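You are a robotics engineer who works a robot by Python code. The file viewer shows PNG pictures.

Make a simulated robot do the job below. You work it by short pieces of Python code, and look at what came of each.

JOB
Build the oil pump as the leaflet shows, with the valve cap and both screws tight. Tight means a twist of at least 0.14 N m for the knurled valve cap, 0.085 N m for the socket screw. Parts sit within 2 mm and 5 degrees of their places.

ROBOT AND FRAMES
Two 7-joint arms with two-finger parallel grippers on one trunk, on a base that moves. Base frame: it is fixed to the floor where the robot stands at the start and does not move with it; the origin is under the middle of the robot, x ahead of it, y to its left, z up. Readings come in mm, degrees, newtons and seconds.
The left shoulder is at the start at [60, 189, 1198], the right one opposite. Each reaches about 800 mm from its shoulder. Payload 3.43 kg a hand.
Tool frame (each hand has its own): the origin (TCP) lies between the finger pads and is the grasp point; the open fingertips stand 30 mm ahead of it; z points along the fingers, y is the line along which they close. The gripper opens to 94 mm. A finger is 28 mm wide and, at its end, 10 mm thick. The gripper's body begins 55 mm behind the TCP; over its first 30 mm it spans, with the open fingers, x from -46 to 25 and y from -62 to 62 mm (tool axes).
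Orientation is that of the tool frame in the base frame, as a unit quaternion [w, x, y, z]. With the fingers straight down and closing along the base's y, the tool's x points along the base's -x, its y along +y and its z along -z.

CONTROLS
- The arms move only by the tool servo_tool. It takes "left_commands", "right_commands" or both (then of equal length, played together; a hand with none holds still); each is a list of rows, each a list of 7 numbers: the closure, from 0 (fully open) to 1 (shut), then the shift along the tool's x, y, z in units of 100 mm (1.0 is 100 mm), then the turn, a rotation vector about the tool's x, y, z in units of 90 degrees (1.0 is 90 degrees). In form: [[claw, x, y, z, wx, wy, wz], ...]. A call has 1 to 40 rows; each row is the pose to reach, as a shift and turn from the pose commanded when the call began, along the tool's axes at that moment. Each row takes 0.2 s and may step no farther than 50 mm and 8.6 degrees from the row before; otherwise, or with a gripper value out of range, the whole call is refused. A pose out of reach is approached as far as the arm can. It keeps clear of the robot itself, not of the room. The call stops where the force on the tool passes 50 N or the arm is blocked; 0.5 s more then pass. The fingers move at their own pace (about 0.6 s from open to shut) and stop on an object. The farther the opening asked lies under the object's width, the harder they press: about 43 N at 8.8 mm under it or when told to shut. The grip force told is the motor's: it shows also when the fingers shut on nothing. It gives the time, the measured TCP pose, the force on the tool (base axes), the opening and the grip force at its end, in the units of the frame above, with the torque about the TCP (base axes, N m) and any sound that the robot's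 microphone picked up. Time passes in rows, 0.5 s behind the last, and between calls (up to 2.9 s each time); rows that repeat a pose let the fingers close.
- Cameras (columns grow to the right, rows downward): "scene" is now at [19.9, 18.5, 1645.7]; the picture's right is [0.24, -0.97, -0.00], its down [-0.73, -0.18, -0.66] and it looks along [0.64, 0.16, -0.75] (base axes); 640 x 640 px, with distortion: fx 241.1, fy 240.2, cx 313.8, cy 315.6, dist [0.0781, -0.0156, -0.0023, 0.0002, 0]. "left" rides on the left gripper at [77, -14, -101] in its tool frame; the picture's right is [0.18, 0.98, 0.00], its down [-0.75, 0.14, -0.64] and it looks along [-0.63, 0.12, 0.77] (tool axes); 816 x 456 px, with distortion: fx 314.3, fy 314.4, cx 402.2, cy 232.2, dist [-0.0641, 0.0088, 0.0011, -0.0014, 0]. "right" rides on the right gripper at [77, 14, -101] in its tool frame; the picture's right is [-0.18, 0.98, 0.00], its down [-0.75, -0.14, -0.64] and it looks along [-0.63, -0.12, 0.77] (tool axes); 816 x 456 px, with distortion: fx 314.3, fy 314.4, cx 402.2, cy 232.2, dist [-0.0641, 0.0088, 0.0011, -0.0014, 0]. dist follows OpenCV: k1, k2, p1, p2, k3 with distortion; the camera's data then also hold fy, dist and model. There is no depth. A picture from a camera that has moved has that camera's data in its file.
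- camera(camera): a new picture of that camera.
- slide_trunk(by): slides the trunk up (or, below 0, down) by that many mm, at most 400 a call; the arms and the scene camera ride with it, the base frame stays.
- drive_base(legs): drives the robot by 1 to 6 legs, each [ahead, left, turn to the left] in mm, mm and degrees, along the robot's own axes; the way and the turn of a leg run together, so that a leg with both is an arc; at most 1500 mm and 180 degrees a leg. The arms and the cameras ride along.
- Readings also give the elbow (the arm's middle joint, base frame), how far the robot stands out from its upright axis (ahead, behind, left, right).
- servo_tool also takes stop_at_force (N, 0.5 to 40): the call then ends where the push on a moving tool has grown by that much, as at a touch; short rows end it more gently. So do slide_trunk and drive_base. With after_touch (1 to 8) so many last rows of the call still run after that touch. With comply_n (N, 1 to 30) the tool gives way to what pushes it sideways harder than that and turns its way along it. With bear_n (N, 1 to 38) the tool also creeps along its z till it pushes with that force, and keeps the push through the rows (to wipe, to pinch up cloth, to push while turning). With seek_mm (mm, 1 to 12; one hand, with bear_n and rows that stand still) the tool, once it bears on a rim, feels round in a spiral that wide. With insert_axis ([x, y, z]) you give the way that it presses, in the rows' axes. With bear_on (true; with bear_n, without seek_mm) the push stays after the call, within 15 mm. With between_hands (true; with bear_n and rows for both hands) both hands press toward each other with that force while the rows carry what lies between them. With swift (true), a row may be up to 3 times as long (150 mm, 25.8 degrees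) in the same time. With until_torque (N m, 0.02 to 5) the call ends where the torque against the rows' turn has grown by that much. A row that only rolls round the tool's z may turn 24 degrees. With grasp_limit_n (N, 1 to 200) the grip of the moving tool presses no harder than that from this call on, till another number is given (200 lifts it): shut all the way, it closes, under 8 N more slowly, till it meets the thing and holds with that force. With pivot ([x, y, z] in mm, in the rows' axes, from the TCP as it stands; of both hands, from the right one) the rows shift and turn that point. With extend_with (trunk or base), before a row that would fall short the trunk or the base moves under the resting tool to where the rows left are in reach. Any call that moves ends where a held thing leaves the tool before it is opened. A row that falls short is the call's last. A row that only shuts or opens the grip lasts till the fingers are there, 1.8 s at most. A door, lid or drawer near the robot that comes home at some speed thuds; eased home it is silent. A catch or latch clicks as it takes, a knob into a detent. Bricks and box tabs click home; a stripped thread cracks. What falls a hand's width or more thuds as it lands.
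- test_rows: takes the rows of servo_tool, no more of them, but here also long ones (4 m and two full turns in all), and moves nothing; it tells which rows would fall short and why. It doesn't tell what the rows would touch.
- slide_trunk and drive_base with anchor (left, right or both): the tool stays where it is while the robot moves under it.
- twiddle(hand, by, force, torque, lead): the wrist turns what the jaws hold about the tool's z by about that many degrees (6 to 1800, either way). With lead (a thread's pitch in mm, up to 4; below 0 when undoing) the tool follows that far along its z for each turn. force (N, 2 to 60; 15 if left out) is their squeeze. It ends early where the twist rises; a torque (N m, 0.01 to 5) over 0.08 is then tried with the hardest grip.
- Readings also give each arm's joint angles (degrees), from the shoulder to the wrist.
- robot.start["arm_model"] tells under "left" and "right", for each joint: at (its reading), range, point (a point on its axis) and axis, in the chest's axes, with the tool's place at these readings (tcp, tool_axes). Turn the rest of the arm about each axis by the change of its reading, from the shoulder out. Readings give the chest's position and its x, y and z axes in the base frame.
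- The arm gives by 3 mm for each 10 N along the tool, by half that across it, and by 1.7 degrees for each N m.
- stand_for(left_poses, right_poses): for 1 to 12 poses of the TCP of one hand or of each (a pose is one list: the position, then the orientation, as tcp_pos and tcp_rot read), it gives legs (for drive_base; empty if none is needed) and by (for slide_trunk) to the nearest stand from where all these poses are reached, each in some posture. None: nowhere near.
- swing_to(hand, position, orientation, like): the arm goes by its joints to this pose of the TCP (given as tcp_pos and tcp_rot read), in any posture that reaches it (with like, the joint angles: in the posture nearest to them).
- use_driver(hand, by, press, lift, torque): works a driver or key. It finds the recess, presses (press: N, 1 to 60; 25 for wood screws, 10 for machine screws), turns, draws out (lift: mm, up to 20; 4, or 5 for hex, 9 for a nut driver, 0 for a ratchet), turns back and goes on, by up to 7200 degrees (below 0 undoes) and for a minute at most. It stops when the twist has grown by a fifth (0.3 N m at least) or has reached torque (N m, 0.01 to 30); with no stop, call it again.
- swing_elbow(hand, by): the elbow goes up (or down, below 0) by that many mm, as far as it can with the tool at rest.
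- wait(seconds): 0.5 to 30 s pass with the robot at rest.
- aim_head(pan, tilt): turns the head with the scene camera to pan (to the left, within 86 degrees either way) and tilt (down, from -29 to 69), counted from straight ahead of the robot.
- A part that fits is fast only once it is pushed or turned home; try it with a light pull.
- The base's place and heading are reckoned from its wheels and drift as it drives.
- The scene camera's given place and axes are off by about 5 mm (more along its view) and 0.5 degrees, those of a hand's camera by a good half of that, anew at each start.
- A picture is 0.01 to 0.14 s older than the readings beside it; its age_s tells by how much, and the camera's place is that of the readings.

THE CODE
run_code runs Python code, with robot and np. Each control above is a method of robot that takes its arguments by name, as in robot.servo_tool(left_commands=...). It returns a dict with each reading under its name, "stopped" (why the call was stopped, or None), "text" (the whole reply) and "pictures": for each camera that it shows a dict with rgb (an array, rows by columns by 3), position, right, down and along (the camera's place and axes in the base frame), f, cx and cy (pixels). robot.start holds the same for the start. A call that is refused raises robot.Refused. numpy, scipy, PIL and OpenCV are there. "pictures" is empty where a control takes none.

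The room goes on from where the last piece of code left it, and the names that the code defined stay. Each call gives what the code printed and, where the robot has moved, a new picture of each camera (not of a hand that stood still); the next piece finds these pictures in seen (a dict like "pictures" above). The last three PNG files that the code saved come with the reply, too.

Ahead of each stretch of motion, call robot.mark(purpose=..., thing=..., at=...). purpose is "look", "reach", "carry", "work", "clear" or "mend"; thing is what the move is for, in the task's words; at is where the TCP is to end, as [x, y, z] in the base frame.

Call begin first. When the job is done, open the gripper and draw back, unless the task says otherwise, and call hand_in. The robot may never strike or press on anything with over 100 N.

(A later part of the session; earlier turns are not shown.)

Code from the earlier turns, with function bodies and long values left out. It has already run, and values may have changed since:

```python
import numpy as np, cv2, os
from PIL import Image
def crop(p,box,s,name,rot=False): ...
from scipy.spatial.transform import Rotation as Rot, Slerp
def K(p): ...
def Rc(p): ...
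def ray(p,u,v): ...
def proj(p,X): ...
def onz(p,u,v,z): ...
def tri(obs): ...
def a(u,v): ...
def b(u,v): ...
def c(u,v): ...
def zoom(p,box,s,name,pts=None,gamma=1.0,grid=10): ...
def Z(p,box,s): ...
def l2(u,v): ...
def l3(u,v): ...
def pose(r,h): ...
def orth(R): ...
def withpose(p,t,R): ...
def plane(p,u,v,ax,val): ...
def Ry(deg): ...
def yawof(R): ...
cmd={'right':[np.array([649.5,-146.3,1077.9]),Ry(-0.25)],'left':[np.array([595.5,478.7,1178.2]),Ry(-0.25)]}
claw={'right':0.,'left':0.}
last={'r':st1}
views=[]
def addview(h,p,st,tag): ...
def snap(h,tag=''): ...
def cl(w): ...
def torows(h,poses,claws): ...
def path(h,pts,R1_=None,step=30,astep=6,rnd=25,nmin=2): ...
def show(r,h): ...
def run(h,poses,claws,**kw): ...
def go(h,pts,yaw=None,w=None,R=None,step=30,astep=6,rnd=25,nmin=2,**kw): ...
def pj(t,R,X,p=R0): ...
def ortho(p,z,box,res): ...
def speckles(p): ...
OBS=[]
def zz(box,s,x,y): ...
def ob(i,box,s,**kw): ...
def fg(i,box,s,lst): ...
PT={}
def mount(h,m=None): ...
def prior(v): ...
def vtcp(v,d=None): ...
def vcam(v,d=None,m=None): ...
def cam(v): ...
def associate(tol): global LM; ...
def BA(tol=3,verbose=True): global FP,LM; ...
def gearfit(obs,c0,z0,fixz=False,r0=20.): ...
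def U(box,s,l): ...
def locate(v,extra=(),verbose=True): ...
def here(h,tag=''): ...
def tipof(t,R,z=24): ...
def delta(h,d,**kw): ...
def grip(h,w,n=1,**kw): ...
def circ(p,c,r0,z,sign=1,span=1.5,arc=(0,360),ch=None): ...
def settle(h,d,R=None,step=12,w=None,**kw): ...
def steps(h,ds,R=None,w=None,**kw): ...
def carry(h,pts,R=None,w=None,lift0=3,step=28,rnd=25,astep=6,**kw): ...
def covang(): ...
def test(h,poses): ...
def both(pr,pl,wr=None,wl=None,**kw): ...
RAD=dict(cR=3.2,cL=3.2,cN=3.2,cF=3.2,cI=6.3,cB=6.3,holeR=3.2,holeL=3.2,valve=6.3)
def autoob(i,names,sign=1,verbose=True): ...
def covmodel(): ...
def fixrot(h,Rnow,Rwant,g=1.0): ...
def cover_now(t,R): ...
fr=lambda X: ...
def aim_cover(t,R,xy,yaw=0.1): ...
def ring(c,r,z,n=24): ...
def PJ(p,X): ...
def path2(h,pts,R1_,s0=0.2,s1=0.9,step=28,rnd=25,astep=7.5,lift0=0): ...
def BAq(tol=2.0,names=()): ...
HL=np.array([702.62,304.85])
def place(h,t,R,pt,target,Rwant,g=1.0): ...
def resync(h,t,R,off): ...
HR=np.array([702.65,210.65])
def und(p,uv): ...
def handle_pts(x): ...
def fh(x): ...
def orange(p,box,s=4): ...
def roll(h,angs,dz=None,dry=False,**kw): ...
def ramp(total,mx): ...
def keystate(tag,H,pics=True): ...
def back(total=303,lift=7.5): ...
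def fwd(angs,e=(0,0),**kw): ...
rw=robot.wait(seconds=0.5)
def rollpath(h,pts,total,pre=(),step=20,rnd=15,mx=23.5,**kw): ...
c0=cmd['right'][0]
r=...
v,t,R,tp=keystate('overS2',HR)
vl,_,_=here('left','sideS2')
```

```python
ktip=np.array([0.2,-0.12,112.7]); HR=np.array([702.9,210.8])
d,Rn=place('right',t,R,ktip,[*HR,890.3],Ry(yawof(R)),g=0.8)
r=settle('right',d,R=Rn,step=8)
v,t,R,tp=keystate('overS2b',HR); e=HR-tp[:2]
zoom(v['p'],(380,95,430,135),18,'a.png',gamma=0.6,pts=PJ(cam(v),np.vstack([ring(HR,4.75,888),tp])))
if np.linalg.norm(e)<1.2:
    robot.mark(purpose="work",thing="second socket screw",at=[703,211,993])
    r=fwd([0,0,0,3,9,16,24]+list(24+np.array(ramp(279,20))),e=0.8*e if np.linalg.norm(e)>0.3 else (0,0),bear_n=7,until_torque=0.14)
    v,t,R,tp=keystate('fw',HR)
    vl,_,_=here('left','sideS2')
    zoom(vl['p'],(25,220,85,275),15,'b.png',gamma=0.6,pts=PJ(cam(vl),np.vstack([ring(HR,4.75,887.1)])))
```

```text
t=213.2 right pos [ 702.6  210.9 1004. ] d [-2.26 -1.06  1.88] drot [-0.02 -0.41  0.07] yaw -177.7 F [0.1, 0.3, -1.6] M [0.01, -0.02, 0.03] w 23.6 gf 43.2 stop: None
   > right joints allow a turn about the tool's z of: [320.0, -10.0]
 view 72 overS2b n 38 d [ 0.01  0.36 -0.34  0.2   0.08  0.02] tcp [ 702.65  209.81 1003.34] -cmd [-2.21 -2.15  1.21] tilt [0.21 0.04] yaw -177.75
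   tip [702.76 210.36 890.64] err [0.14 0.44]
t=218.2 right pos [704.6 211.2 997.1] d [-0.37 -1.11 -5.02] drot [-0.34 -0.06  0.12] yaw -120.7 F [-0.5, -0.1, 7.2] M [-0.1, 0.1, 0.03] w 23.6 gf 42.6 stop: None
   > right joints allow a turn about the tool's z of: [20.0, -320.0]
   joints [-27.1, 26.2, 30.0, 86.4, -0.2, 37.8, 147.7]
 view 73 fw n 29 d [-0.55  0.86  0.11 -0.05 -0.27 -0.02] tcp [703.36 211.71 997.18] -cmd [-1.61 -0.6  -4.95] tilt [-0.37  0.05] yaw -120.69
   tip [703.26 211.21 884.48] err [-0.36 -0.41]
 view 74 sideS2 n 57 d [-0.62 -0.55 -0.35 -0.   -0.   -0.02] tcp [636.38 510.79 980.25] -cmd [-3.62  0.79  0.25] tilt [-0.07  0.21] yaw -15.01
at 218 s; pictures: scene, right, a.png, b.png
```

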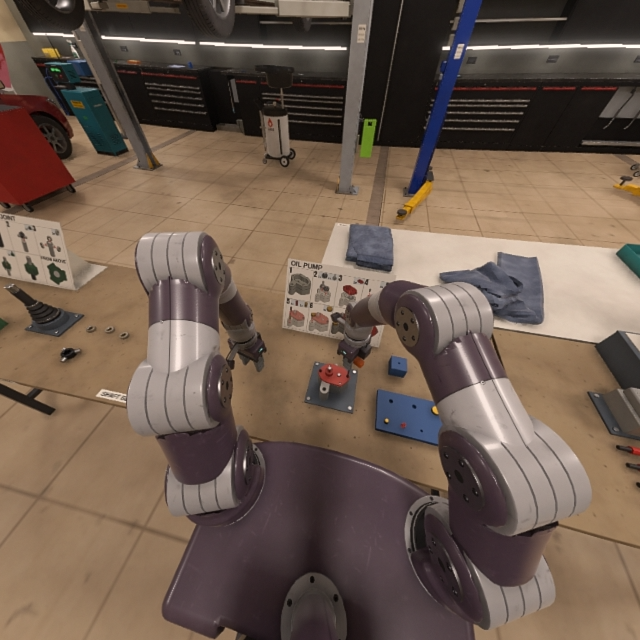

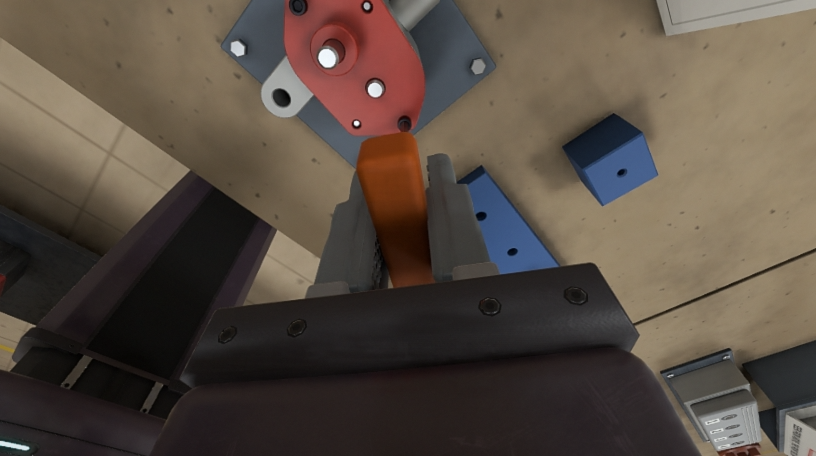

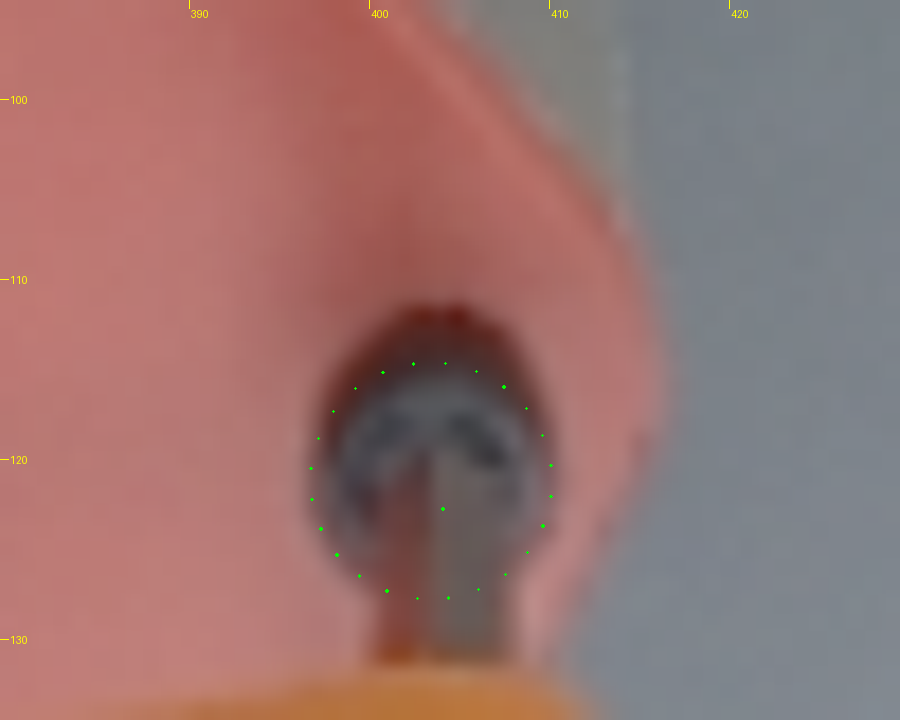

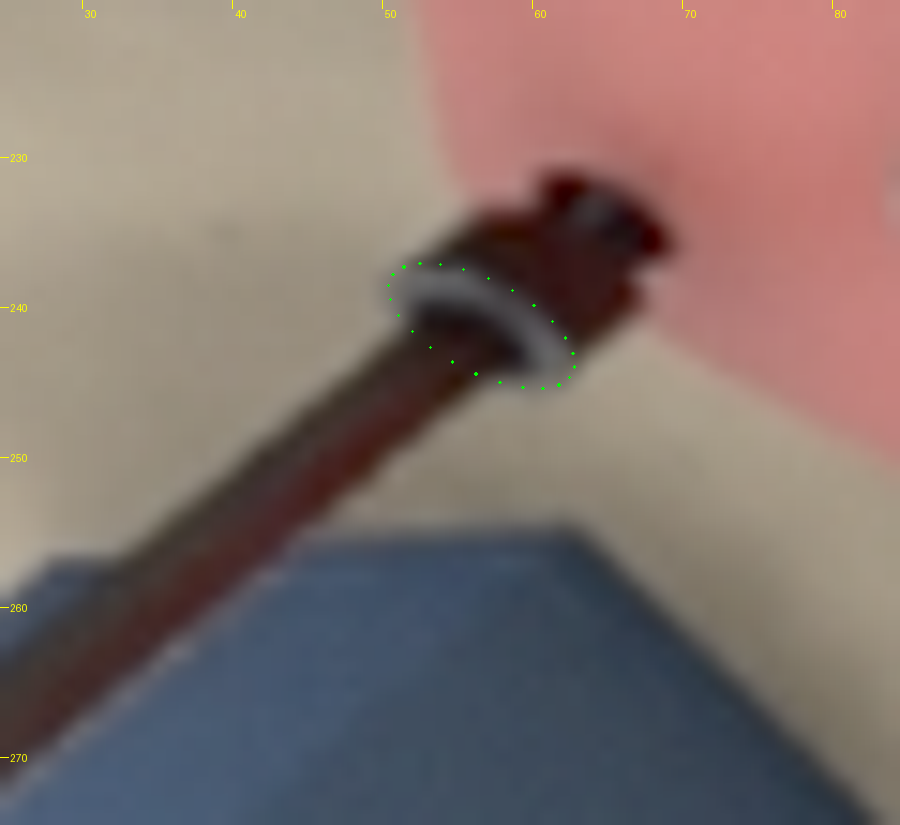

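```python
zprev=tp[2]
for k in range(4):
    r=back(); v,t,R,tp=keystate('back',HR); e=HR-tp[:2]
    if r['stopped'] or np.linalg.norm(e)>1.8: break
    r=fwd([0,0,0,3,9]+list(9+np.array(ramp(294,20))),e=0.7*e if np.linalg.norm(e)>0.4 else (0,0),bear_n=7,until_torque=0.14)
    v,t,R,tp=keystate('fw',HR)
    if r['stopped'] or tp[2]>zprev-0.3: break
    zprev=tp[2]
vl,_,_=here('left','sideS2')
zoom(vl['p'],(25,220,85,275),15,'b.png',gamma=0.6,pts=PJ(cam(vl),np.vstack([ring(HR,4.75,tp[2]+2.9)])))
```

```text
t=222.0 right pos [ 702.9  212.2 1001.5] d [-2.12 -0.11 -8.12] drot [ 0.2   0.06 -0.27] yaw -178.1 F [-0.7, -0.2, -0.7] M [0.03, -0.01, 0.0] w 23.6 gf 43.4 stop: None
   > right joints allow a turn about the tool's z of: [320.0, -10.0]
   joints [-26.9, 25.2, 29.9, 87.0, 0.5, 38.0, -155.9]
 view 75 back n 39 d [ 0.53 -0.46 -0.05  0.   -0.11  0.08] tcp [ 702.93  210.76 1002.01] -cmd [-2.09 -1.55 -7.61] tilt [0.19 0.32] yaw -177.94
   tip [702.5  211.26 889.31] err [ 0.4  -0.46]
t=226.6 right pos [704.1 211.3 995.9] d [ -1.2   -0.68 -13.72] drot [-0.27 -0.42 -0.14] yaw -120.9 F [-1.0, -0.1, 4.0] M [-0.05, 0.03, 0.02] w 23.6 gf 43.2 stop: None
   > right joints allow a turn about the tool's z of: [20.0, -320.0]
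   joints [-27.1, 26.1, 29.9, 87.0, -0.2, 37.1, 147.8]
 view 76 fw n 29 d [-0.17  0.29  0.59  0.18  0.29  0.24] tcp [703.61 211.12 996.31] -cmd [ -1.7   -0.86 -13.31] tilt [-0.06  0.28] yaw -120.66
   tip [703.05 211.25 883.61] err [-0.15 -0.45]
t=230.5 right pos [ 704.7  211.9 1001.3] d [ -0.66  -0.08 -15.82] drot [-0.25 -0.07 -0.27] yaw -178.1 F [-0.2, 0.2, -1.2] M [0.01, -0.02, 0.0] w 23.6 gf 42.3 stop: None
   > right joints allow a turn about the tool's z of: [320.0, -10.0]
   joints [-27.1, 25.6, 29.6, 86.9, -0.1, 38.2, -155.1]
 view 77 back n 38 d [-0.29 -0.01  0.09  0.05 -0.04 -0.02] tcp [ 704.01  211.12 1001.23] -cmd [ -1.35  -0.86 -15.89] tilt [-0.21  0.28] yaw -178.05
   tip [703.66 210.84 888.53] err [-0.76 -0.04]
t=235.1 right pos [703.9 210.8 995.1] d [ -0.93  -1.15 -22.02] drot [ 0.38 -0.18 -0.3 ] yaw -121.1 F [-0.7, 0.5, 7.2] M [0.06, 0.11, -0.02] w 23.6 gf 42.5 stop: None
   > right joints allow a turn about the tool's z of: [20.0, -320.0]
   joints [-26.6, 26.3, 29.8, 87.0, 0.8, 37.0, 146.6]
 view 78 fw n 29 d [-0.19  0.09  0.26 -0.09  0.04  0.23] tcp [703.74 210.31 995.5 ] -cmd [ -1.08  -1.64 -21.62] tilt [0.33 0.28] yaw -120.82
   tip [703.19 211.2  882.81] err [-0.29 -0.4 ]
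t=238.9 right pos [ 704.   210.5 1000.5] d [ -0.88  -1.45 -24.12] drot [ 0.09 -0.06 -0.16] yaw -177.9 F [0.5, 0.1, -0.4] M [-0.03, 0.02, -0.01] w 23.6 gf 42.6 stop: None
   > right joints allow a turn about the tool's z of: [320.0, -10.0]
   joints [-26.8, 25.6, 29.6, 87.1, 0.5, 37.8, -155.9]
 view 79 back n 37 d [ 0.5  -0.24 -0.43  0.06 -0.05 -0.26] tcp [ 703.94  210.1  1000.65] -cmd [ -0.94  -1.85 -23.98] tilt [0.23 0.32] yaw -178.19
   tip [703.51 210.68 887.95] err [-0.61  0.12]
t=243.6 right pos [702.8 210.5 994.7] d [ -1.66  -1.53 -29.92] drot [ 0.25 -0.65 -0.04] yaw -120.8 F [0.9, 0.5, 7.1] M [0.02, -0.02, 0.04] w 23.6 gf 42.4 stop: None
   > right joints allow a turn about the tool's z of: [20.0, -320.0]
   joints [-26.8, 26.0, 30.0, 87.5, 0.3, 36.3, 147.0]
 view 80 fw n 29 d [0.24 0.08 0.02 0.06 0.08 0.14] tcp [702.74 210.49 994.68] -cmd [ -1.72  -1.54 -29.94] tilt [ 0.25 -0.13] yaw -120.66
   tip [702.99 211.22 881.98] err [-0.09 -0.42]
t=247.4 right pos [701.9 211.4 999.6] d [ -2.61  -0.63 -32.52] drot [-0.13 -0.29 -0.27] yaw -178.1 F [-0.2, 0.3, -0.8] M [-0.01, 0.0, 0.01] w 23.6 gf 42.6 stop: None
   > right joints allow a turn about the tool's z of: [320.0, -10.0]
   joints [-27.1, 25.6, 29.6, 87.3, -0.2, 37.6, -155.1]
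 view 81 back n 36 d [ 0.17 -0.53  0.32  0.04 -0.11 -0.22] tcp [702.26 210.55 999.96] -cmd [ -2.24  -1.48 -32.16] tilt [-0.1   0.04] yaw -178.23
   tip [702.37 210.47 887.26] err [0.53 0.33]
t=252.1 right pos [704.2 210.8 993.6] d [ -0.68  -1.46 -38.52] drot [-0.29 -0.16 -0.3 ] yaw -121.1 F [-1.1, -1.4, 6.3] M [-0.12, 0.04, 0.0] w 23.6 gf 43.3 stop: None
   > right joints allow a turn about the tool's z of: [20.0, -320.0]
   joints [-27.1, 26.8, 29.4, 86.9, -0.2, 37.2, 147.9]
 view 82 fw n 29 d [ 0.16 -0.13  0.12  0.14  0.13  0.09] tcp [703.74 211.34 993.84] -cmd [ -1.14  -0.92 -38.28] tilt [-0.15  0.41] yaw -120.91
   tip [702.94 211.27 881.14] err [-0.04 -0.47]
 view 83 sideS2 n 56 d [-0.27 -0.83 -0.42  0.01  0.   -0.01] tcp [636.78 510.8  980.09] -cmd [-3.22  0.8   0.09] tilt [-0.06  0.22] yaw -15.01
at 252 s; pictures: scene, right, b.png
```

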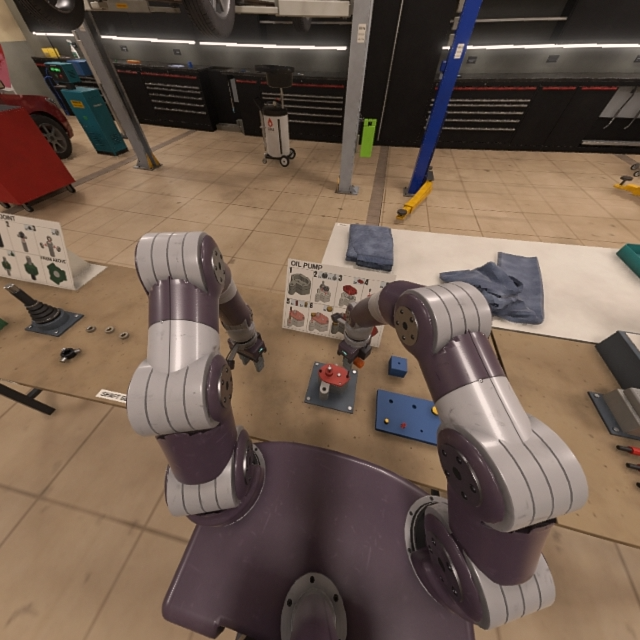

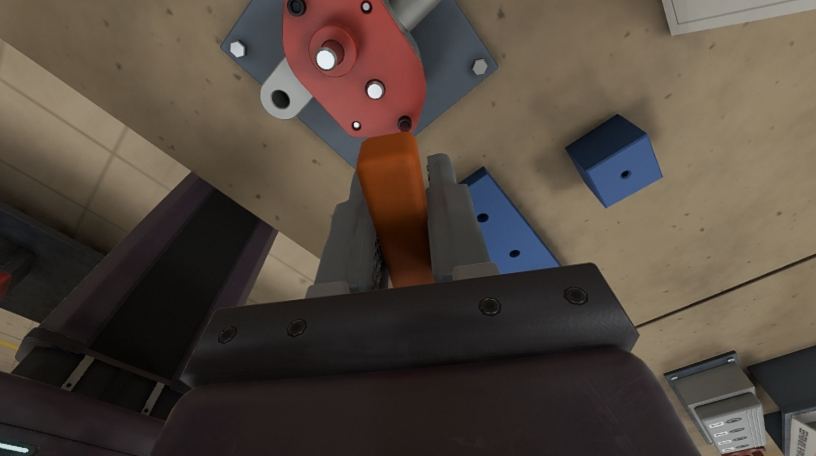

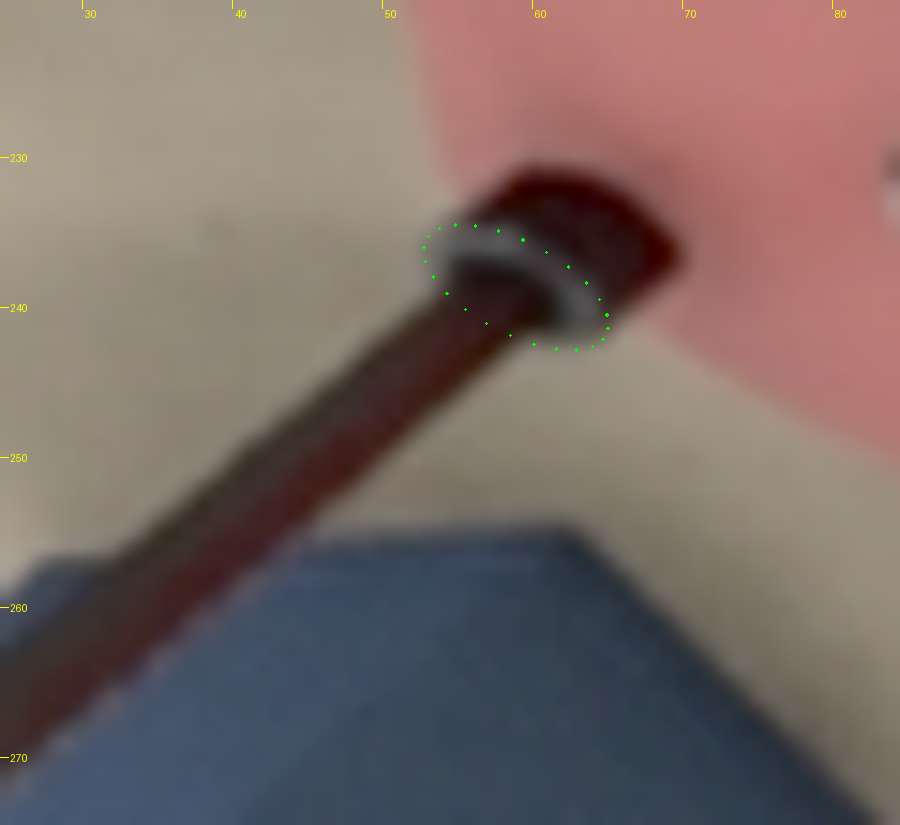

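```python
r=back(); v,t,R,tp=keystate('back',HR); e=HR-tp[:2]
if not r['stopped'] and np.linalg.norm(e)<1.8:
    r=fwd(list(np.cumsum([0,0,0,3,6,12]+[18]*10+[14,12]+[9.5]*8)),e=0.5*e if np.linalg.norm(e)>0.4 else (0,0),bear_n=7,until_torque=0.14)
    v,t,R,tp=keystate('fw',HR)
    if not r['stopped']:
        r=back(123); v,t,R,tp=keystate('back',HR); e=HR-tp[:2]
        r=fwd(list(np.cumsum([0,0,0]+[3.3]*37)),e=0.5*e if np.linalg.norm(e)>0.4 else (0,0),bear_n=7,until_torque=0.2)
        v,t,R,tp=keystate('fw',HR)
```

```text
t=256.1 right pos [702.9 212.1 997.1] d [ -2.03  -0.16 -42.52] drot [-0.13 -0.29 -0.5 ] yaw -178.3 F [-0.1, 0.2, -1.0] M [-0.03, 0.03, 0.02] w 23.6 gf 43.5 stop: None
   > right joints allow a turn about the tool's z of: [320.0, -10.0]
   joints [-27.1, 25.6, 29.7, 87.5, 0.0, 37.1, -155.0]
 view 84 back n 38 d [-0.42 -0.5   0.9   0.07 -0.06  0.06] tcp [702.21 210.45 998.2 ] -cmd [ -2.72  -1.81 -41.42] tilt [-0.01  0.03] yaw -178.20
   tip [702.35 210.56 885.5 ] err [0.55 0.24]
t=261.9 right pos [704.8 211.5 992.6] d [ -0.41  -0.88 -47.02] drot [0.27 0.02 0.02] yaw -120.8 F [-1.3, 0.5, 8.5] M [-0.04, 0.15, 0.01] w 23.6 gf 42.8 stop: None
   > right joints allow a turn about the tool's z of: [20.0, -320.0]
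   joints [-26.7, 26.9, 29.5, 86.9, 0.6, 36.9, 146.7]
 view 85 fw n 29 d [-0.81  0.    0.17 -0.02 -0.22  0.06] tcp [703.72 210.59 993.01] -cmd [ -1.49  -1.79 -46.61] tilt [0.2  0.23] yaw -120.74
   tip [703.26 211.22 880.31] err [-0.36 -0.42]
t=264.2 right pos [705.  211.5 998. ] d [ -0.26  -0.88 -49.12] drot [-0.03  0.05 -0.27] yaw 1.9 F [1.1, 0.5, -1.2] M [-0.01, 0.0, 0.02] w 23.6 gf 42.9 stop: None
   > right joints allow a turn about the tool's z of: [140.0, -190.0]
   joints [-26.8, 26.1, 29.3, 87.2, 0.4, 37.7, 24.3]
 view 86 back n 43 d [-0.93 -0.72  0.1   0.04  0.   -0.23] tcp [703.19 210.56 998.75] -cmd [ -2.07  -1.83 -48.37] tilt [0.05 0.45] yaw 1.71
   tip [702.11 210.53 886.06] err [0.79 0.27]
t=267.9 right pos [704.4 210.9 991.9] d [ -1.25  -1.62 -55.22] drot [ 0.09  0.04 -0.  ] yaw -25.7 F [-1.5, 1.0, -0.3] M [0.07, 0.02, 0.02] w 23.6 gf 43.4 stop: stopped in row 12 (right hand): the torque grew by the amount asked; the commanded pose is now the measured one
   > right joints allow a turn about the tool's z of: [120.0, -220.0]
   > stopped in row 12 (right hand): the torque grew by the amount asked; the commanded pose is now the measured one
   joints [-26.8, 26.8, 29.5, 86.9, 0.5, 37.2, 51.6]
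 view 87 fw n 36 d [-0.47 -0.2   0.31 -0.01  0.07  0.06] tcp [704.02 210.98 992.81] -cmd [ -1.63  -1.54 -54.31] tilt [0.05 0.56] yaw -25.54
   tip [702.68 211.05 880.12] err [ 0.22 -0.25]
at 268 s; pictures: scene, right
```

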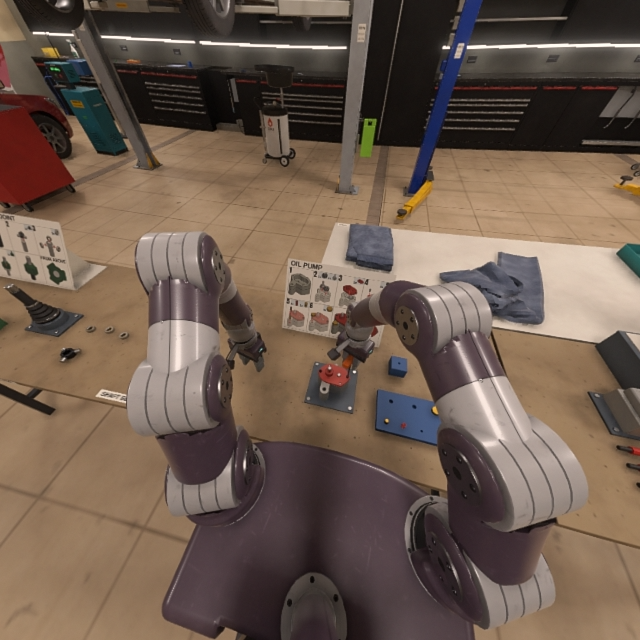

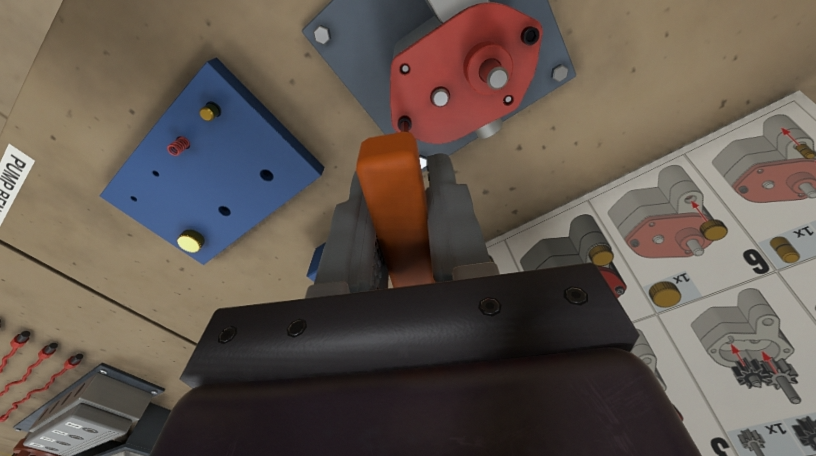

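```python
cmd['right']=[t.copy(),R.copy()]
r=fwd([0]+list(np.arange(1,9)*1.25)+[10],e=(-0.5,0),bear_n=7,until_torque=0.33)
```

```text
t=271.2 right pos [702.6 211.8 993.5] d [-0.92  0.82  0.69] drot [-0.3  -0.6   0.37] yaw -35.2 F [-0.2, -0.1, 6.6] M [-0.01, -0.05, 0.23] w 23.6 gf 43.3 stop: None
   > right joints allow a turn about the tool's z of: [110.0, -230.0]
   joints [-27.0, 26.5, 29.8, 87.2, -0.2, 36.4, 61.9]
at 271 s; pictures: scene, right
```

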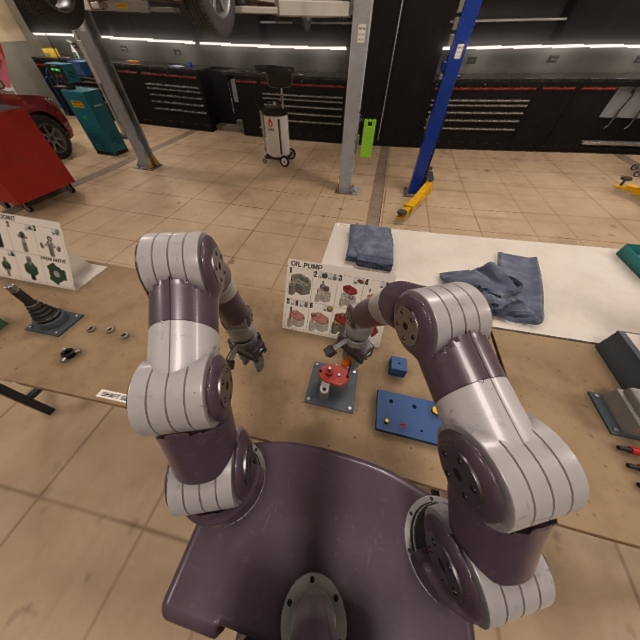

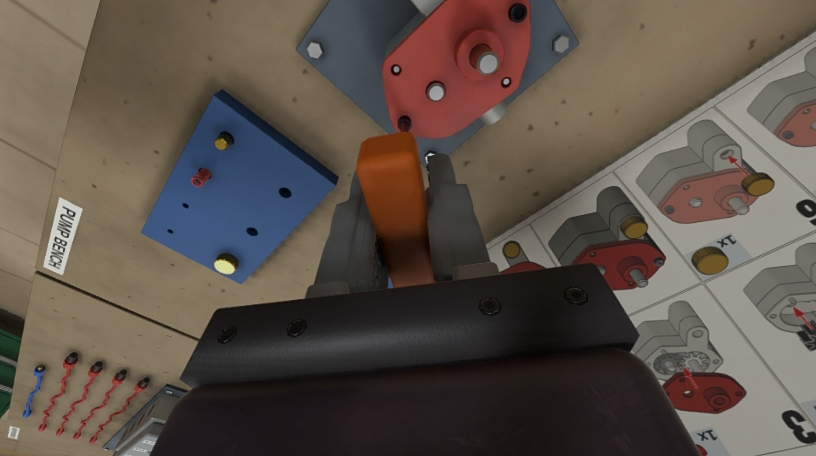

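```python
for k in range(2):
    rw=robot.wait(seconds=0.5); last['r']=rw; print(rw['time'],rw['right_moment'],rw['right_ft_force'],rw['right_joint angles'])
v,t,R,tp=keystate('tightR',HR)
zoom(views[82]['p'],(555,105,675,215),8,'a.png',pts=PJ(cam(views[82]),ring(PT['keyhole'],4,849.9)))
RAD['keyhole']=4.2
for i in (58,69,73,82): print(circ(cam(views[i]),PT['keyhole'],4.2,PT['keyhole'][2],1,2))
```

```text
271.8 [-0.06, -0.08, 0.2] [-0.2, 1.5, 7.3] [-27.0, 26.5, 29.8, 87.3, -0.1, 36.4, 61.9]
272.3 [0.0, -0.09, 0.16] [-0.3, 0.0, 5.9] [-27.0, 26.5, 29.8, 87.2, -0.1, 36.4, 61.9]
 view 88 tightR n 25 d [ 0.28  0.09 -0.55  0.06 -0.    0.04] tcp [702.89 211.12 992.81] -cmd [-0.63  0.14  0.  ] tilt [-0.04 -0.03] yaw -35.18
   tip [702.72 211.06 880.11] err [ 0.18 -0.26]
[817.69  35.52   3.25   0.2 ]
[818.09  33.43   4.79   0.13]
[818.3   34.85   3.55   0.29]
[817.75  35.02   3.28   0.12]
at 272 s; pictures: scene, a.png
```

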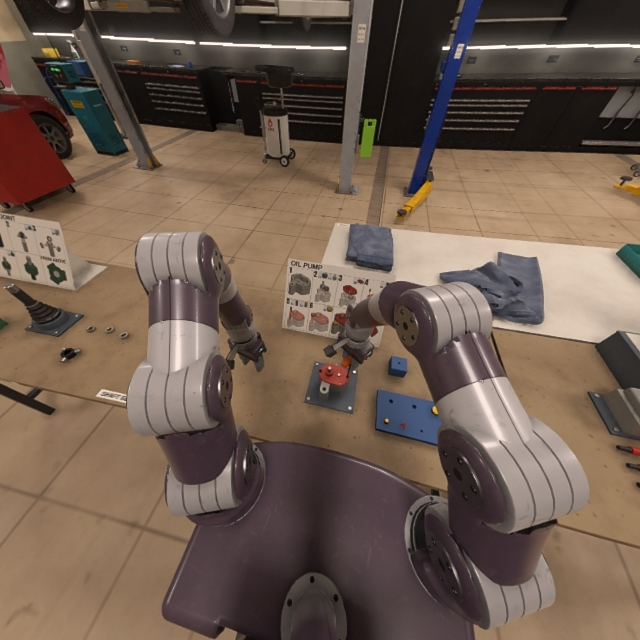

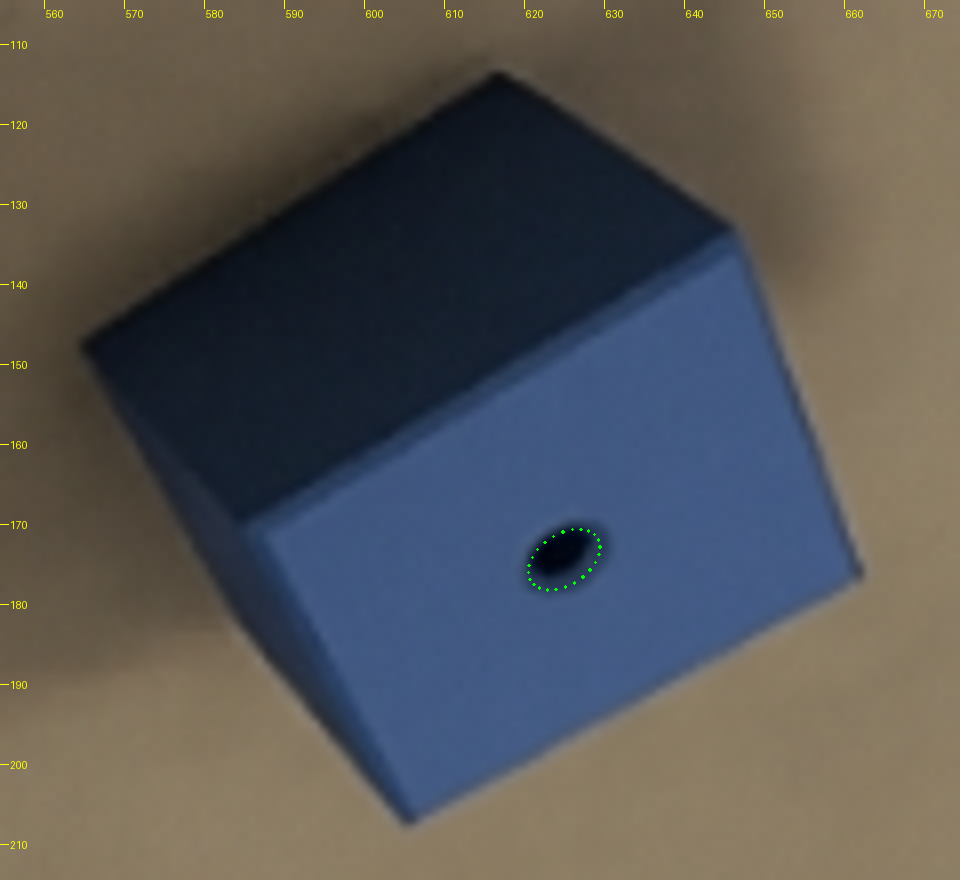

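```python
KH=np.array([818.1,33.35])
cmd['right']=[np.array([t[0]+1.2,t[1]+0.6,t[2]-1.5-2.0]),cmd['right'][1]]
robot.mark(purpose="carry",thing="hex key",at=[818,33,919])
c0,Ra=cmd['right']; rz=lambda a_:Rot.from_euler('z',a_,degrees=True).as_matrix()
pre=[(c0+[0,0,z],Ra@rz(a_)) for z,a_ in[(1.5,-2.5),(5,-3),(10,-3.5)]]
cmd['right']=[pre[-1][0],pre[-1][1]]
ps=pre+path2('right',[[c0[0]+3,c0[1]-6,1020],[KH[0]+1.6,KH[1]+1.0,1010],[KH[0]+1.6,KH[1]+1.0,969]],Rot.from_rotvec(np.radians([0,0.25,0])).as_matrix()@Ry(90.3),0.0,0.88,step=26,rnd=20,astep=8.2)
cmd['right']=[c0,Ra]
r=run('right',ps,[1.]*len(ps)); print(r['right_joint angles'])
v,t,R,tp=keystate('overblock',KH)
zoom(v['p'],(380,95,430,135),18,'a.png',gamma=0.6,pts=PJ(cam(v),np.vstack([ring(KH,4.75,849.9),tp])))
vl,_,_=here('left','screwsdone'); zoom(vl['p'],(40,170,200,280),7,'b.png',gamma=0.7)
```

```text
t=277.0 right pos [819.3  34.1 968. ] d [-0.4  -0.25 -1.  ] drot [ 0.08 -0.17  0.19] yaw 90.5 F [0.5, -0.8, -0.4] M [0.0, 0.0, -0.01] w 23.6 gf 43.2 stop: None
   > right joints allow a turn about the tool's z of: [260.0, -80.0]
[-1.2, 43.0, 22.8, 69.3, 0.1, 44.8, -89.7]
 view 89 overblock n 14 d [-0.91 -0.89  0.01  0.01 -0.01 -0.46] tcp [817.96  32.99 969.49] -cmd [-1.74 -1.36  0.49] tilt [0.14 0.03] yaw 90.05
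   tip [818.03  33.06 856.79] err [0.07 0.29]
 view 90 screwsdone n 56 d [-0.21  0.22 -0.07 -0.    0.02 -0.01] tcp [636.8  510.24 980.24] -cmd [-3.2   0.24  0.24] tilt [-0.03  0.22] yaw -15.01
at 277 s; pictures: scene, right, a.png, b.png
```

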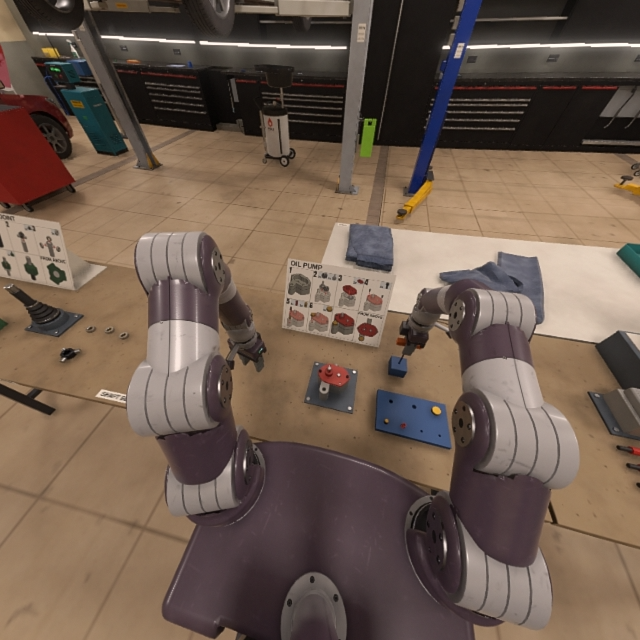

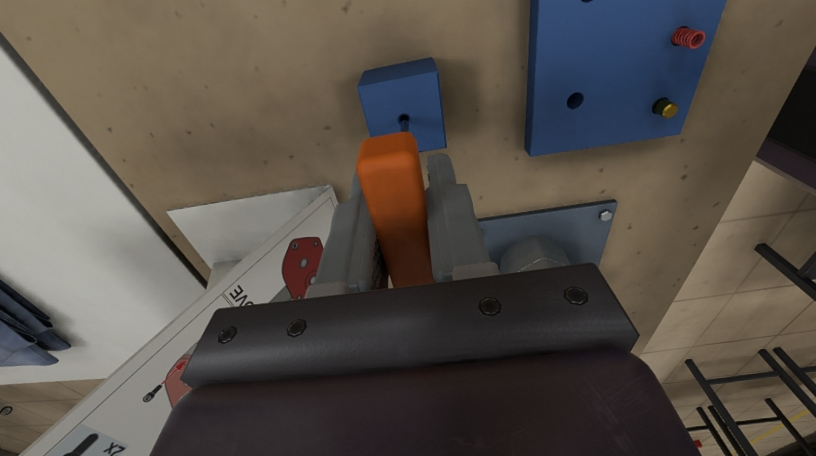

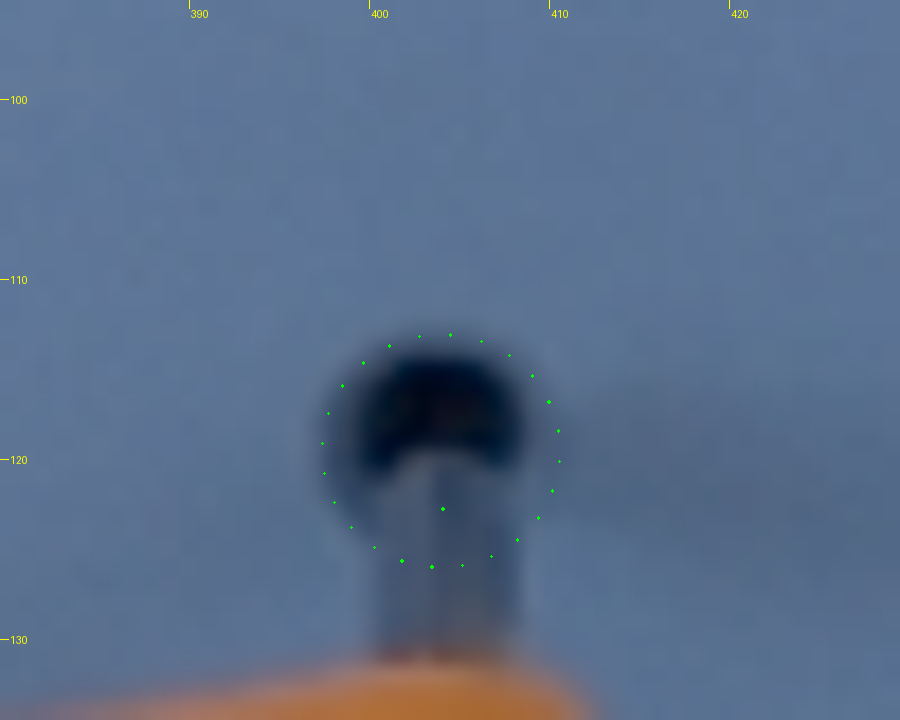

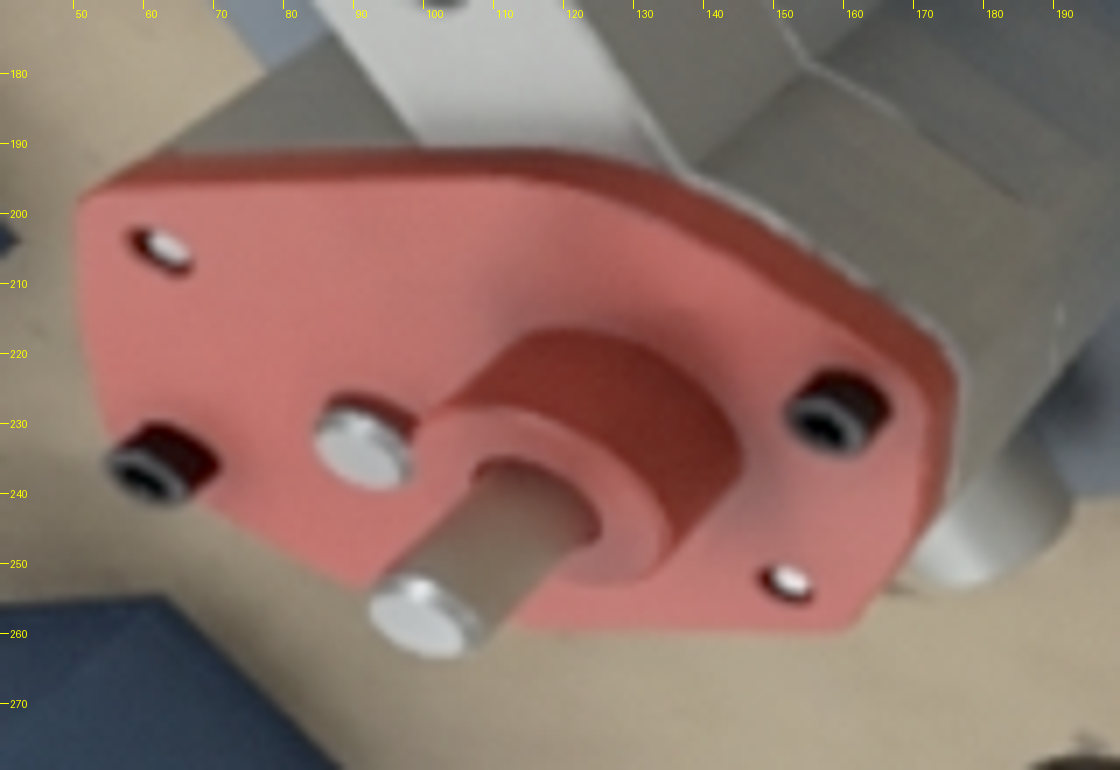

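```python
off=t-cmd['right'][0]
r=steps('right',[[0,0.3,-z] for z in (3,6,8.5,11.5,16,21,26,31,36,41,45.5,48.5,50.3,51.0)],stop_at_force=6)
v,t,R,tp=keystate('keyhome',KH)
if r['stopped']: cmd['right'][0][2]=t[2]-off[2]
if abs(t[2]-918.4)<1.5:
    robot.mark(purpose="clear",thing="hex key",at=[818,33,985])
    r=grip('right',38)
    robot.mark(purpose="reach",thing="valve plunger",at=[608,68,851])
    c0=cmd['right'][0]; PL=PT['plunger']
    ps=path2('right',[[c0[0],c0[1],1000],[PL[0]+12,PL[1],950],[PL[0]+2,PL[1]+0.5,905],[PL[0]+2,PL[1]+0.5,869]],Ry(0),0.24,0.88,step=28,rnd=20,astep=8.2)
    r=run('right',ps,[cl(38)]*8+[cl(24)]*(len(ps)-8)); print(r['right_joint angles'])
    v,t,R=here('right','overpl'); print(tipof(t,R,26),PL)
    zoom(v['p'],(370,135,440,200),14,'a.png',gamma=0.6,pts=PJ(cam(v),ring(PL,5.2,830.1)))
```

```text
t=280.0 right pos [819.4  33.5 920.5] d [-0.3  -1.15  2.5 ] drot [ 0.08 -0.01  0.19] yaw 90.5 F [-0.6, -0.5, -0.5] M [0.02, 0.05, -0.01] w 23.6 gf 43.0 stop: None
   > right joints allow a turn about the tool's z of: [260.0, -80.0]
 view 91 keyhome n 15 d [-0.07 -0.6   0.12  0.01 -0.05 -0.06] tcp [819.3   32.99 920.1 ] -cmd [-0.4  -1.66  2.1 ] tilt [0.1  0.21] yaw 90.45
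   tip [819.    32.98 807.4 ] err [-0.9   0.37]
at 280 s; pictures: scene, right
```

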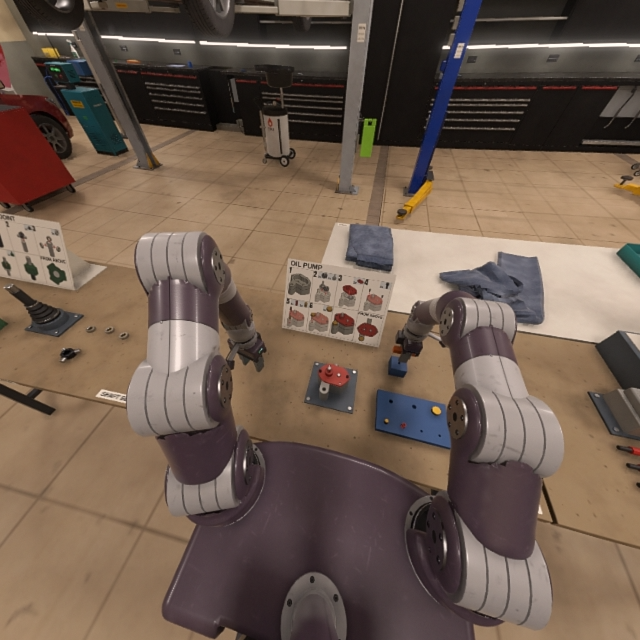

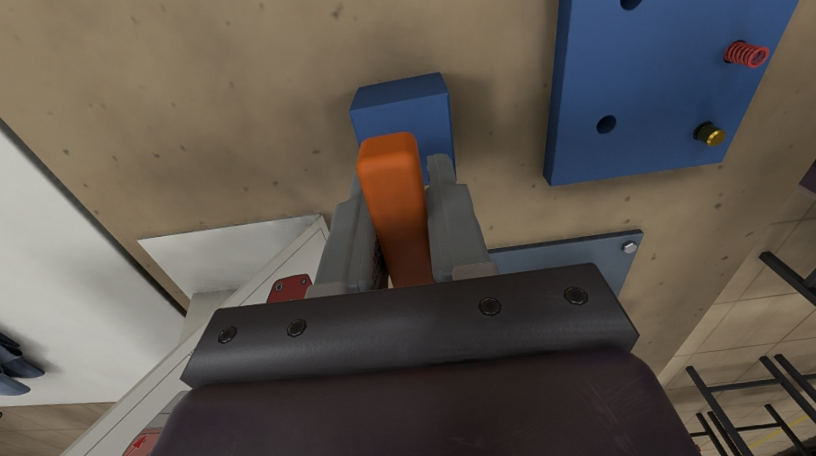

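```python
c0,Ra=cmd['right']
r=run('right',[(c0+[-0.5,0,-1.7],Ra)]*3,[1.,1.,cl(38)])
robot.mark(purpose="reach",thing="valve plunger",at=[608,68,851])
c0=cmd['right'][0]; PL=PT['plunger']
if r['right_grip_width']>33:
    ps=path2('right',[[c0[0],c0[1],1000],[PL[0]+12,PL[1],950],[PL[0]+2,PL[1]+0.5,905],[PL[0]+2,PL[1]+0.5,869]],Ry(0),0.26,0.88,step=28,rnd=20,astep=8.2)
    r=run('right',ps,[cl(38)]*8+[cl(24)]*(len(ps)-8)); print(r['right_joint angles'])
    v,t,R=here('right','overpl'); print(tipof(t,R,26),PL)
    zoom(v['p'],(370,135,440,200),14,'a.png',gamma=0.6,pts=PJ(cam(v),ring(PL,5.2,830.1)))
```

```text
t=280.9 right pos [819.9  33.5 916.7] d [ 0.7  -1.15  0.4 ] drot [ 0.08 -0.17  0.19] yaw 90.5 F [0.5, -0.4, 0.0] M [-0.04, 0.0, 0.01] w 38.1 gf 0.0 stop: None
   > right joints allow a turn about the tool's z of: [260.0, -80.0]
t=285.3 right pos [610.6  66.4 868.8] d [ 0.38 -1.63 -0.2 ] drot [-0.11 -0.11  0.11] yaw 0.1 F [0.1, 0.6, 0.2] M [0.04, 0.01, 0.01] w 24.5 gf 0.1 stop: None
   > right joints allow a turn about the tool's z of: [320.0, -340.0]
[-8.7, 23.3, 53.0, 100.3, -0.3, 3.3, 8.6]
 view 92 overpl n 20 d [-0.33  0.    0.35  0.    0.01 -0.  ] tcp [609.85  66.46 869.3 ] -cmd [-0.36 -1.58  0.3 ] tilt [-0.04 -0.12] yaw 0.13
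[609.91  66.44 843.3 ] [608.22  67.53 830.13]
at 285 s; pictures: scene, right, a.png
```

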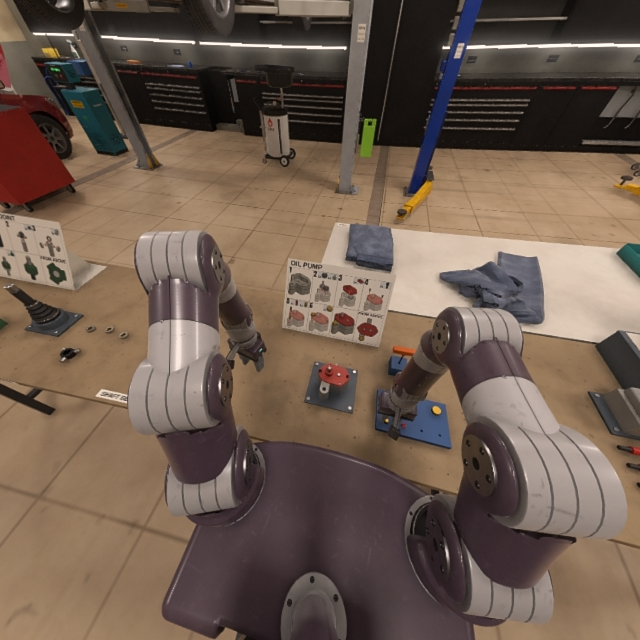

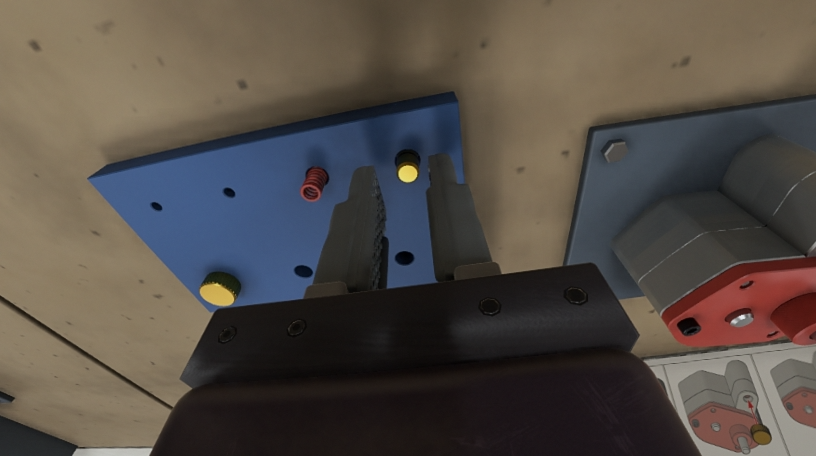

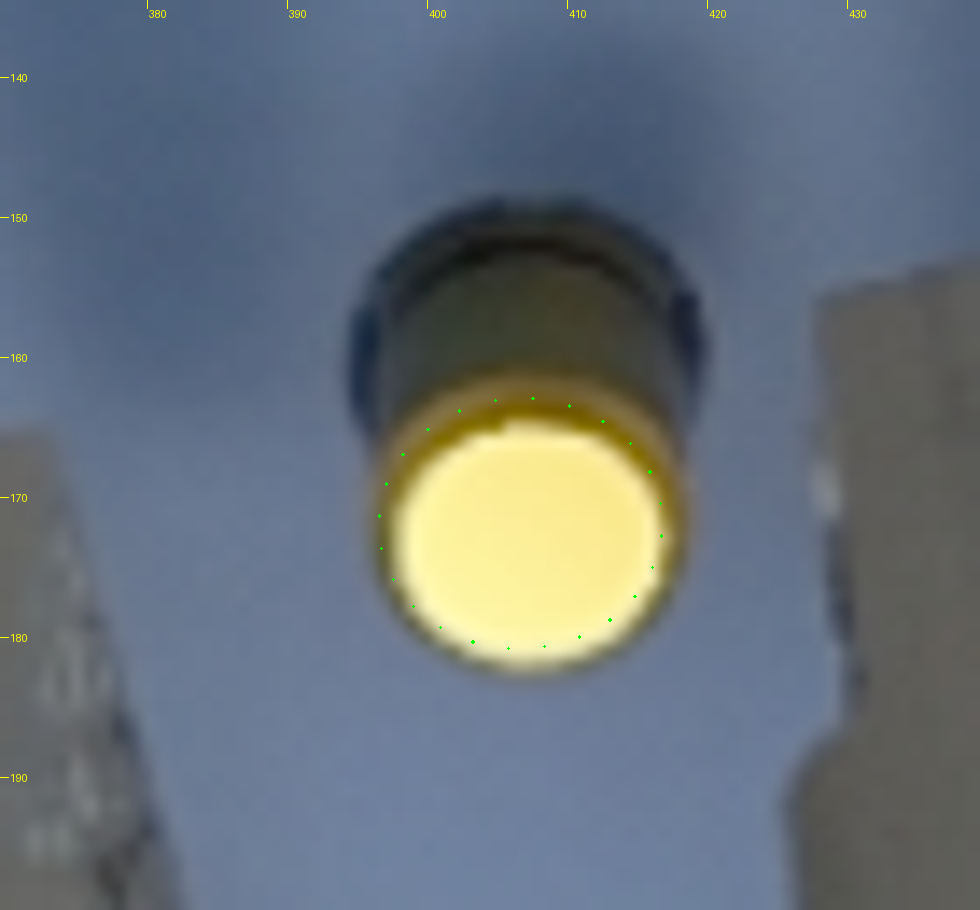

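```python
OBS[:]=[o for o in OBS if o[1]!='plunger']
ob(92,(370,135),14,plunger=(528,542)); ob(17,(0,20),11,plunger=(748,330)); ob(8,(0,0),5,plunger=(548,155))
tiles=[]
for i in (48,89,38,45,92):
    p=cam(views[i]); row=[]
    for n in('plunger','spring','cap'):
        u,w=PJ(p,PT[n])[0]; bx=(int(u)-30,int(w)-25,int(u)+30,int(w)+25)
        zoom(p,bx,6,'t.png',gamma=0.7,pts=PJ(p,ring(PT[n],dict(plunger=4.9,spring=5.5,cap=13)[n],PT[n][2]))); row.append(np.array(Image.open('t.png'))); print(i,n,bx[:2])
    tiles.append(np.vstack(row))
os.remove('t.png'); Image.fromarray(np.hstack(tiles)).save('a.png')
```

```text
48 plunger (687, 113)
48 spring (729, 32)
48 cap (663, -221)
89 plunger (639, 85)
89 spring (666, 14)
89 cap (587, -178)
38 plunger (688, 98)
38 spring (590, 116)
38 cap (402, 241)
45 plunger (66, 6)
45 spring (-19, 34)
45 cap (-30, 174)
92 plunger (376, 147)
92 spring (279, 167)
92 cap (186, 269)
at 285 s; pictures: a.png
```

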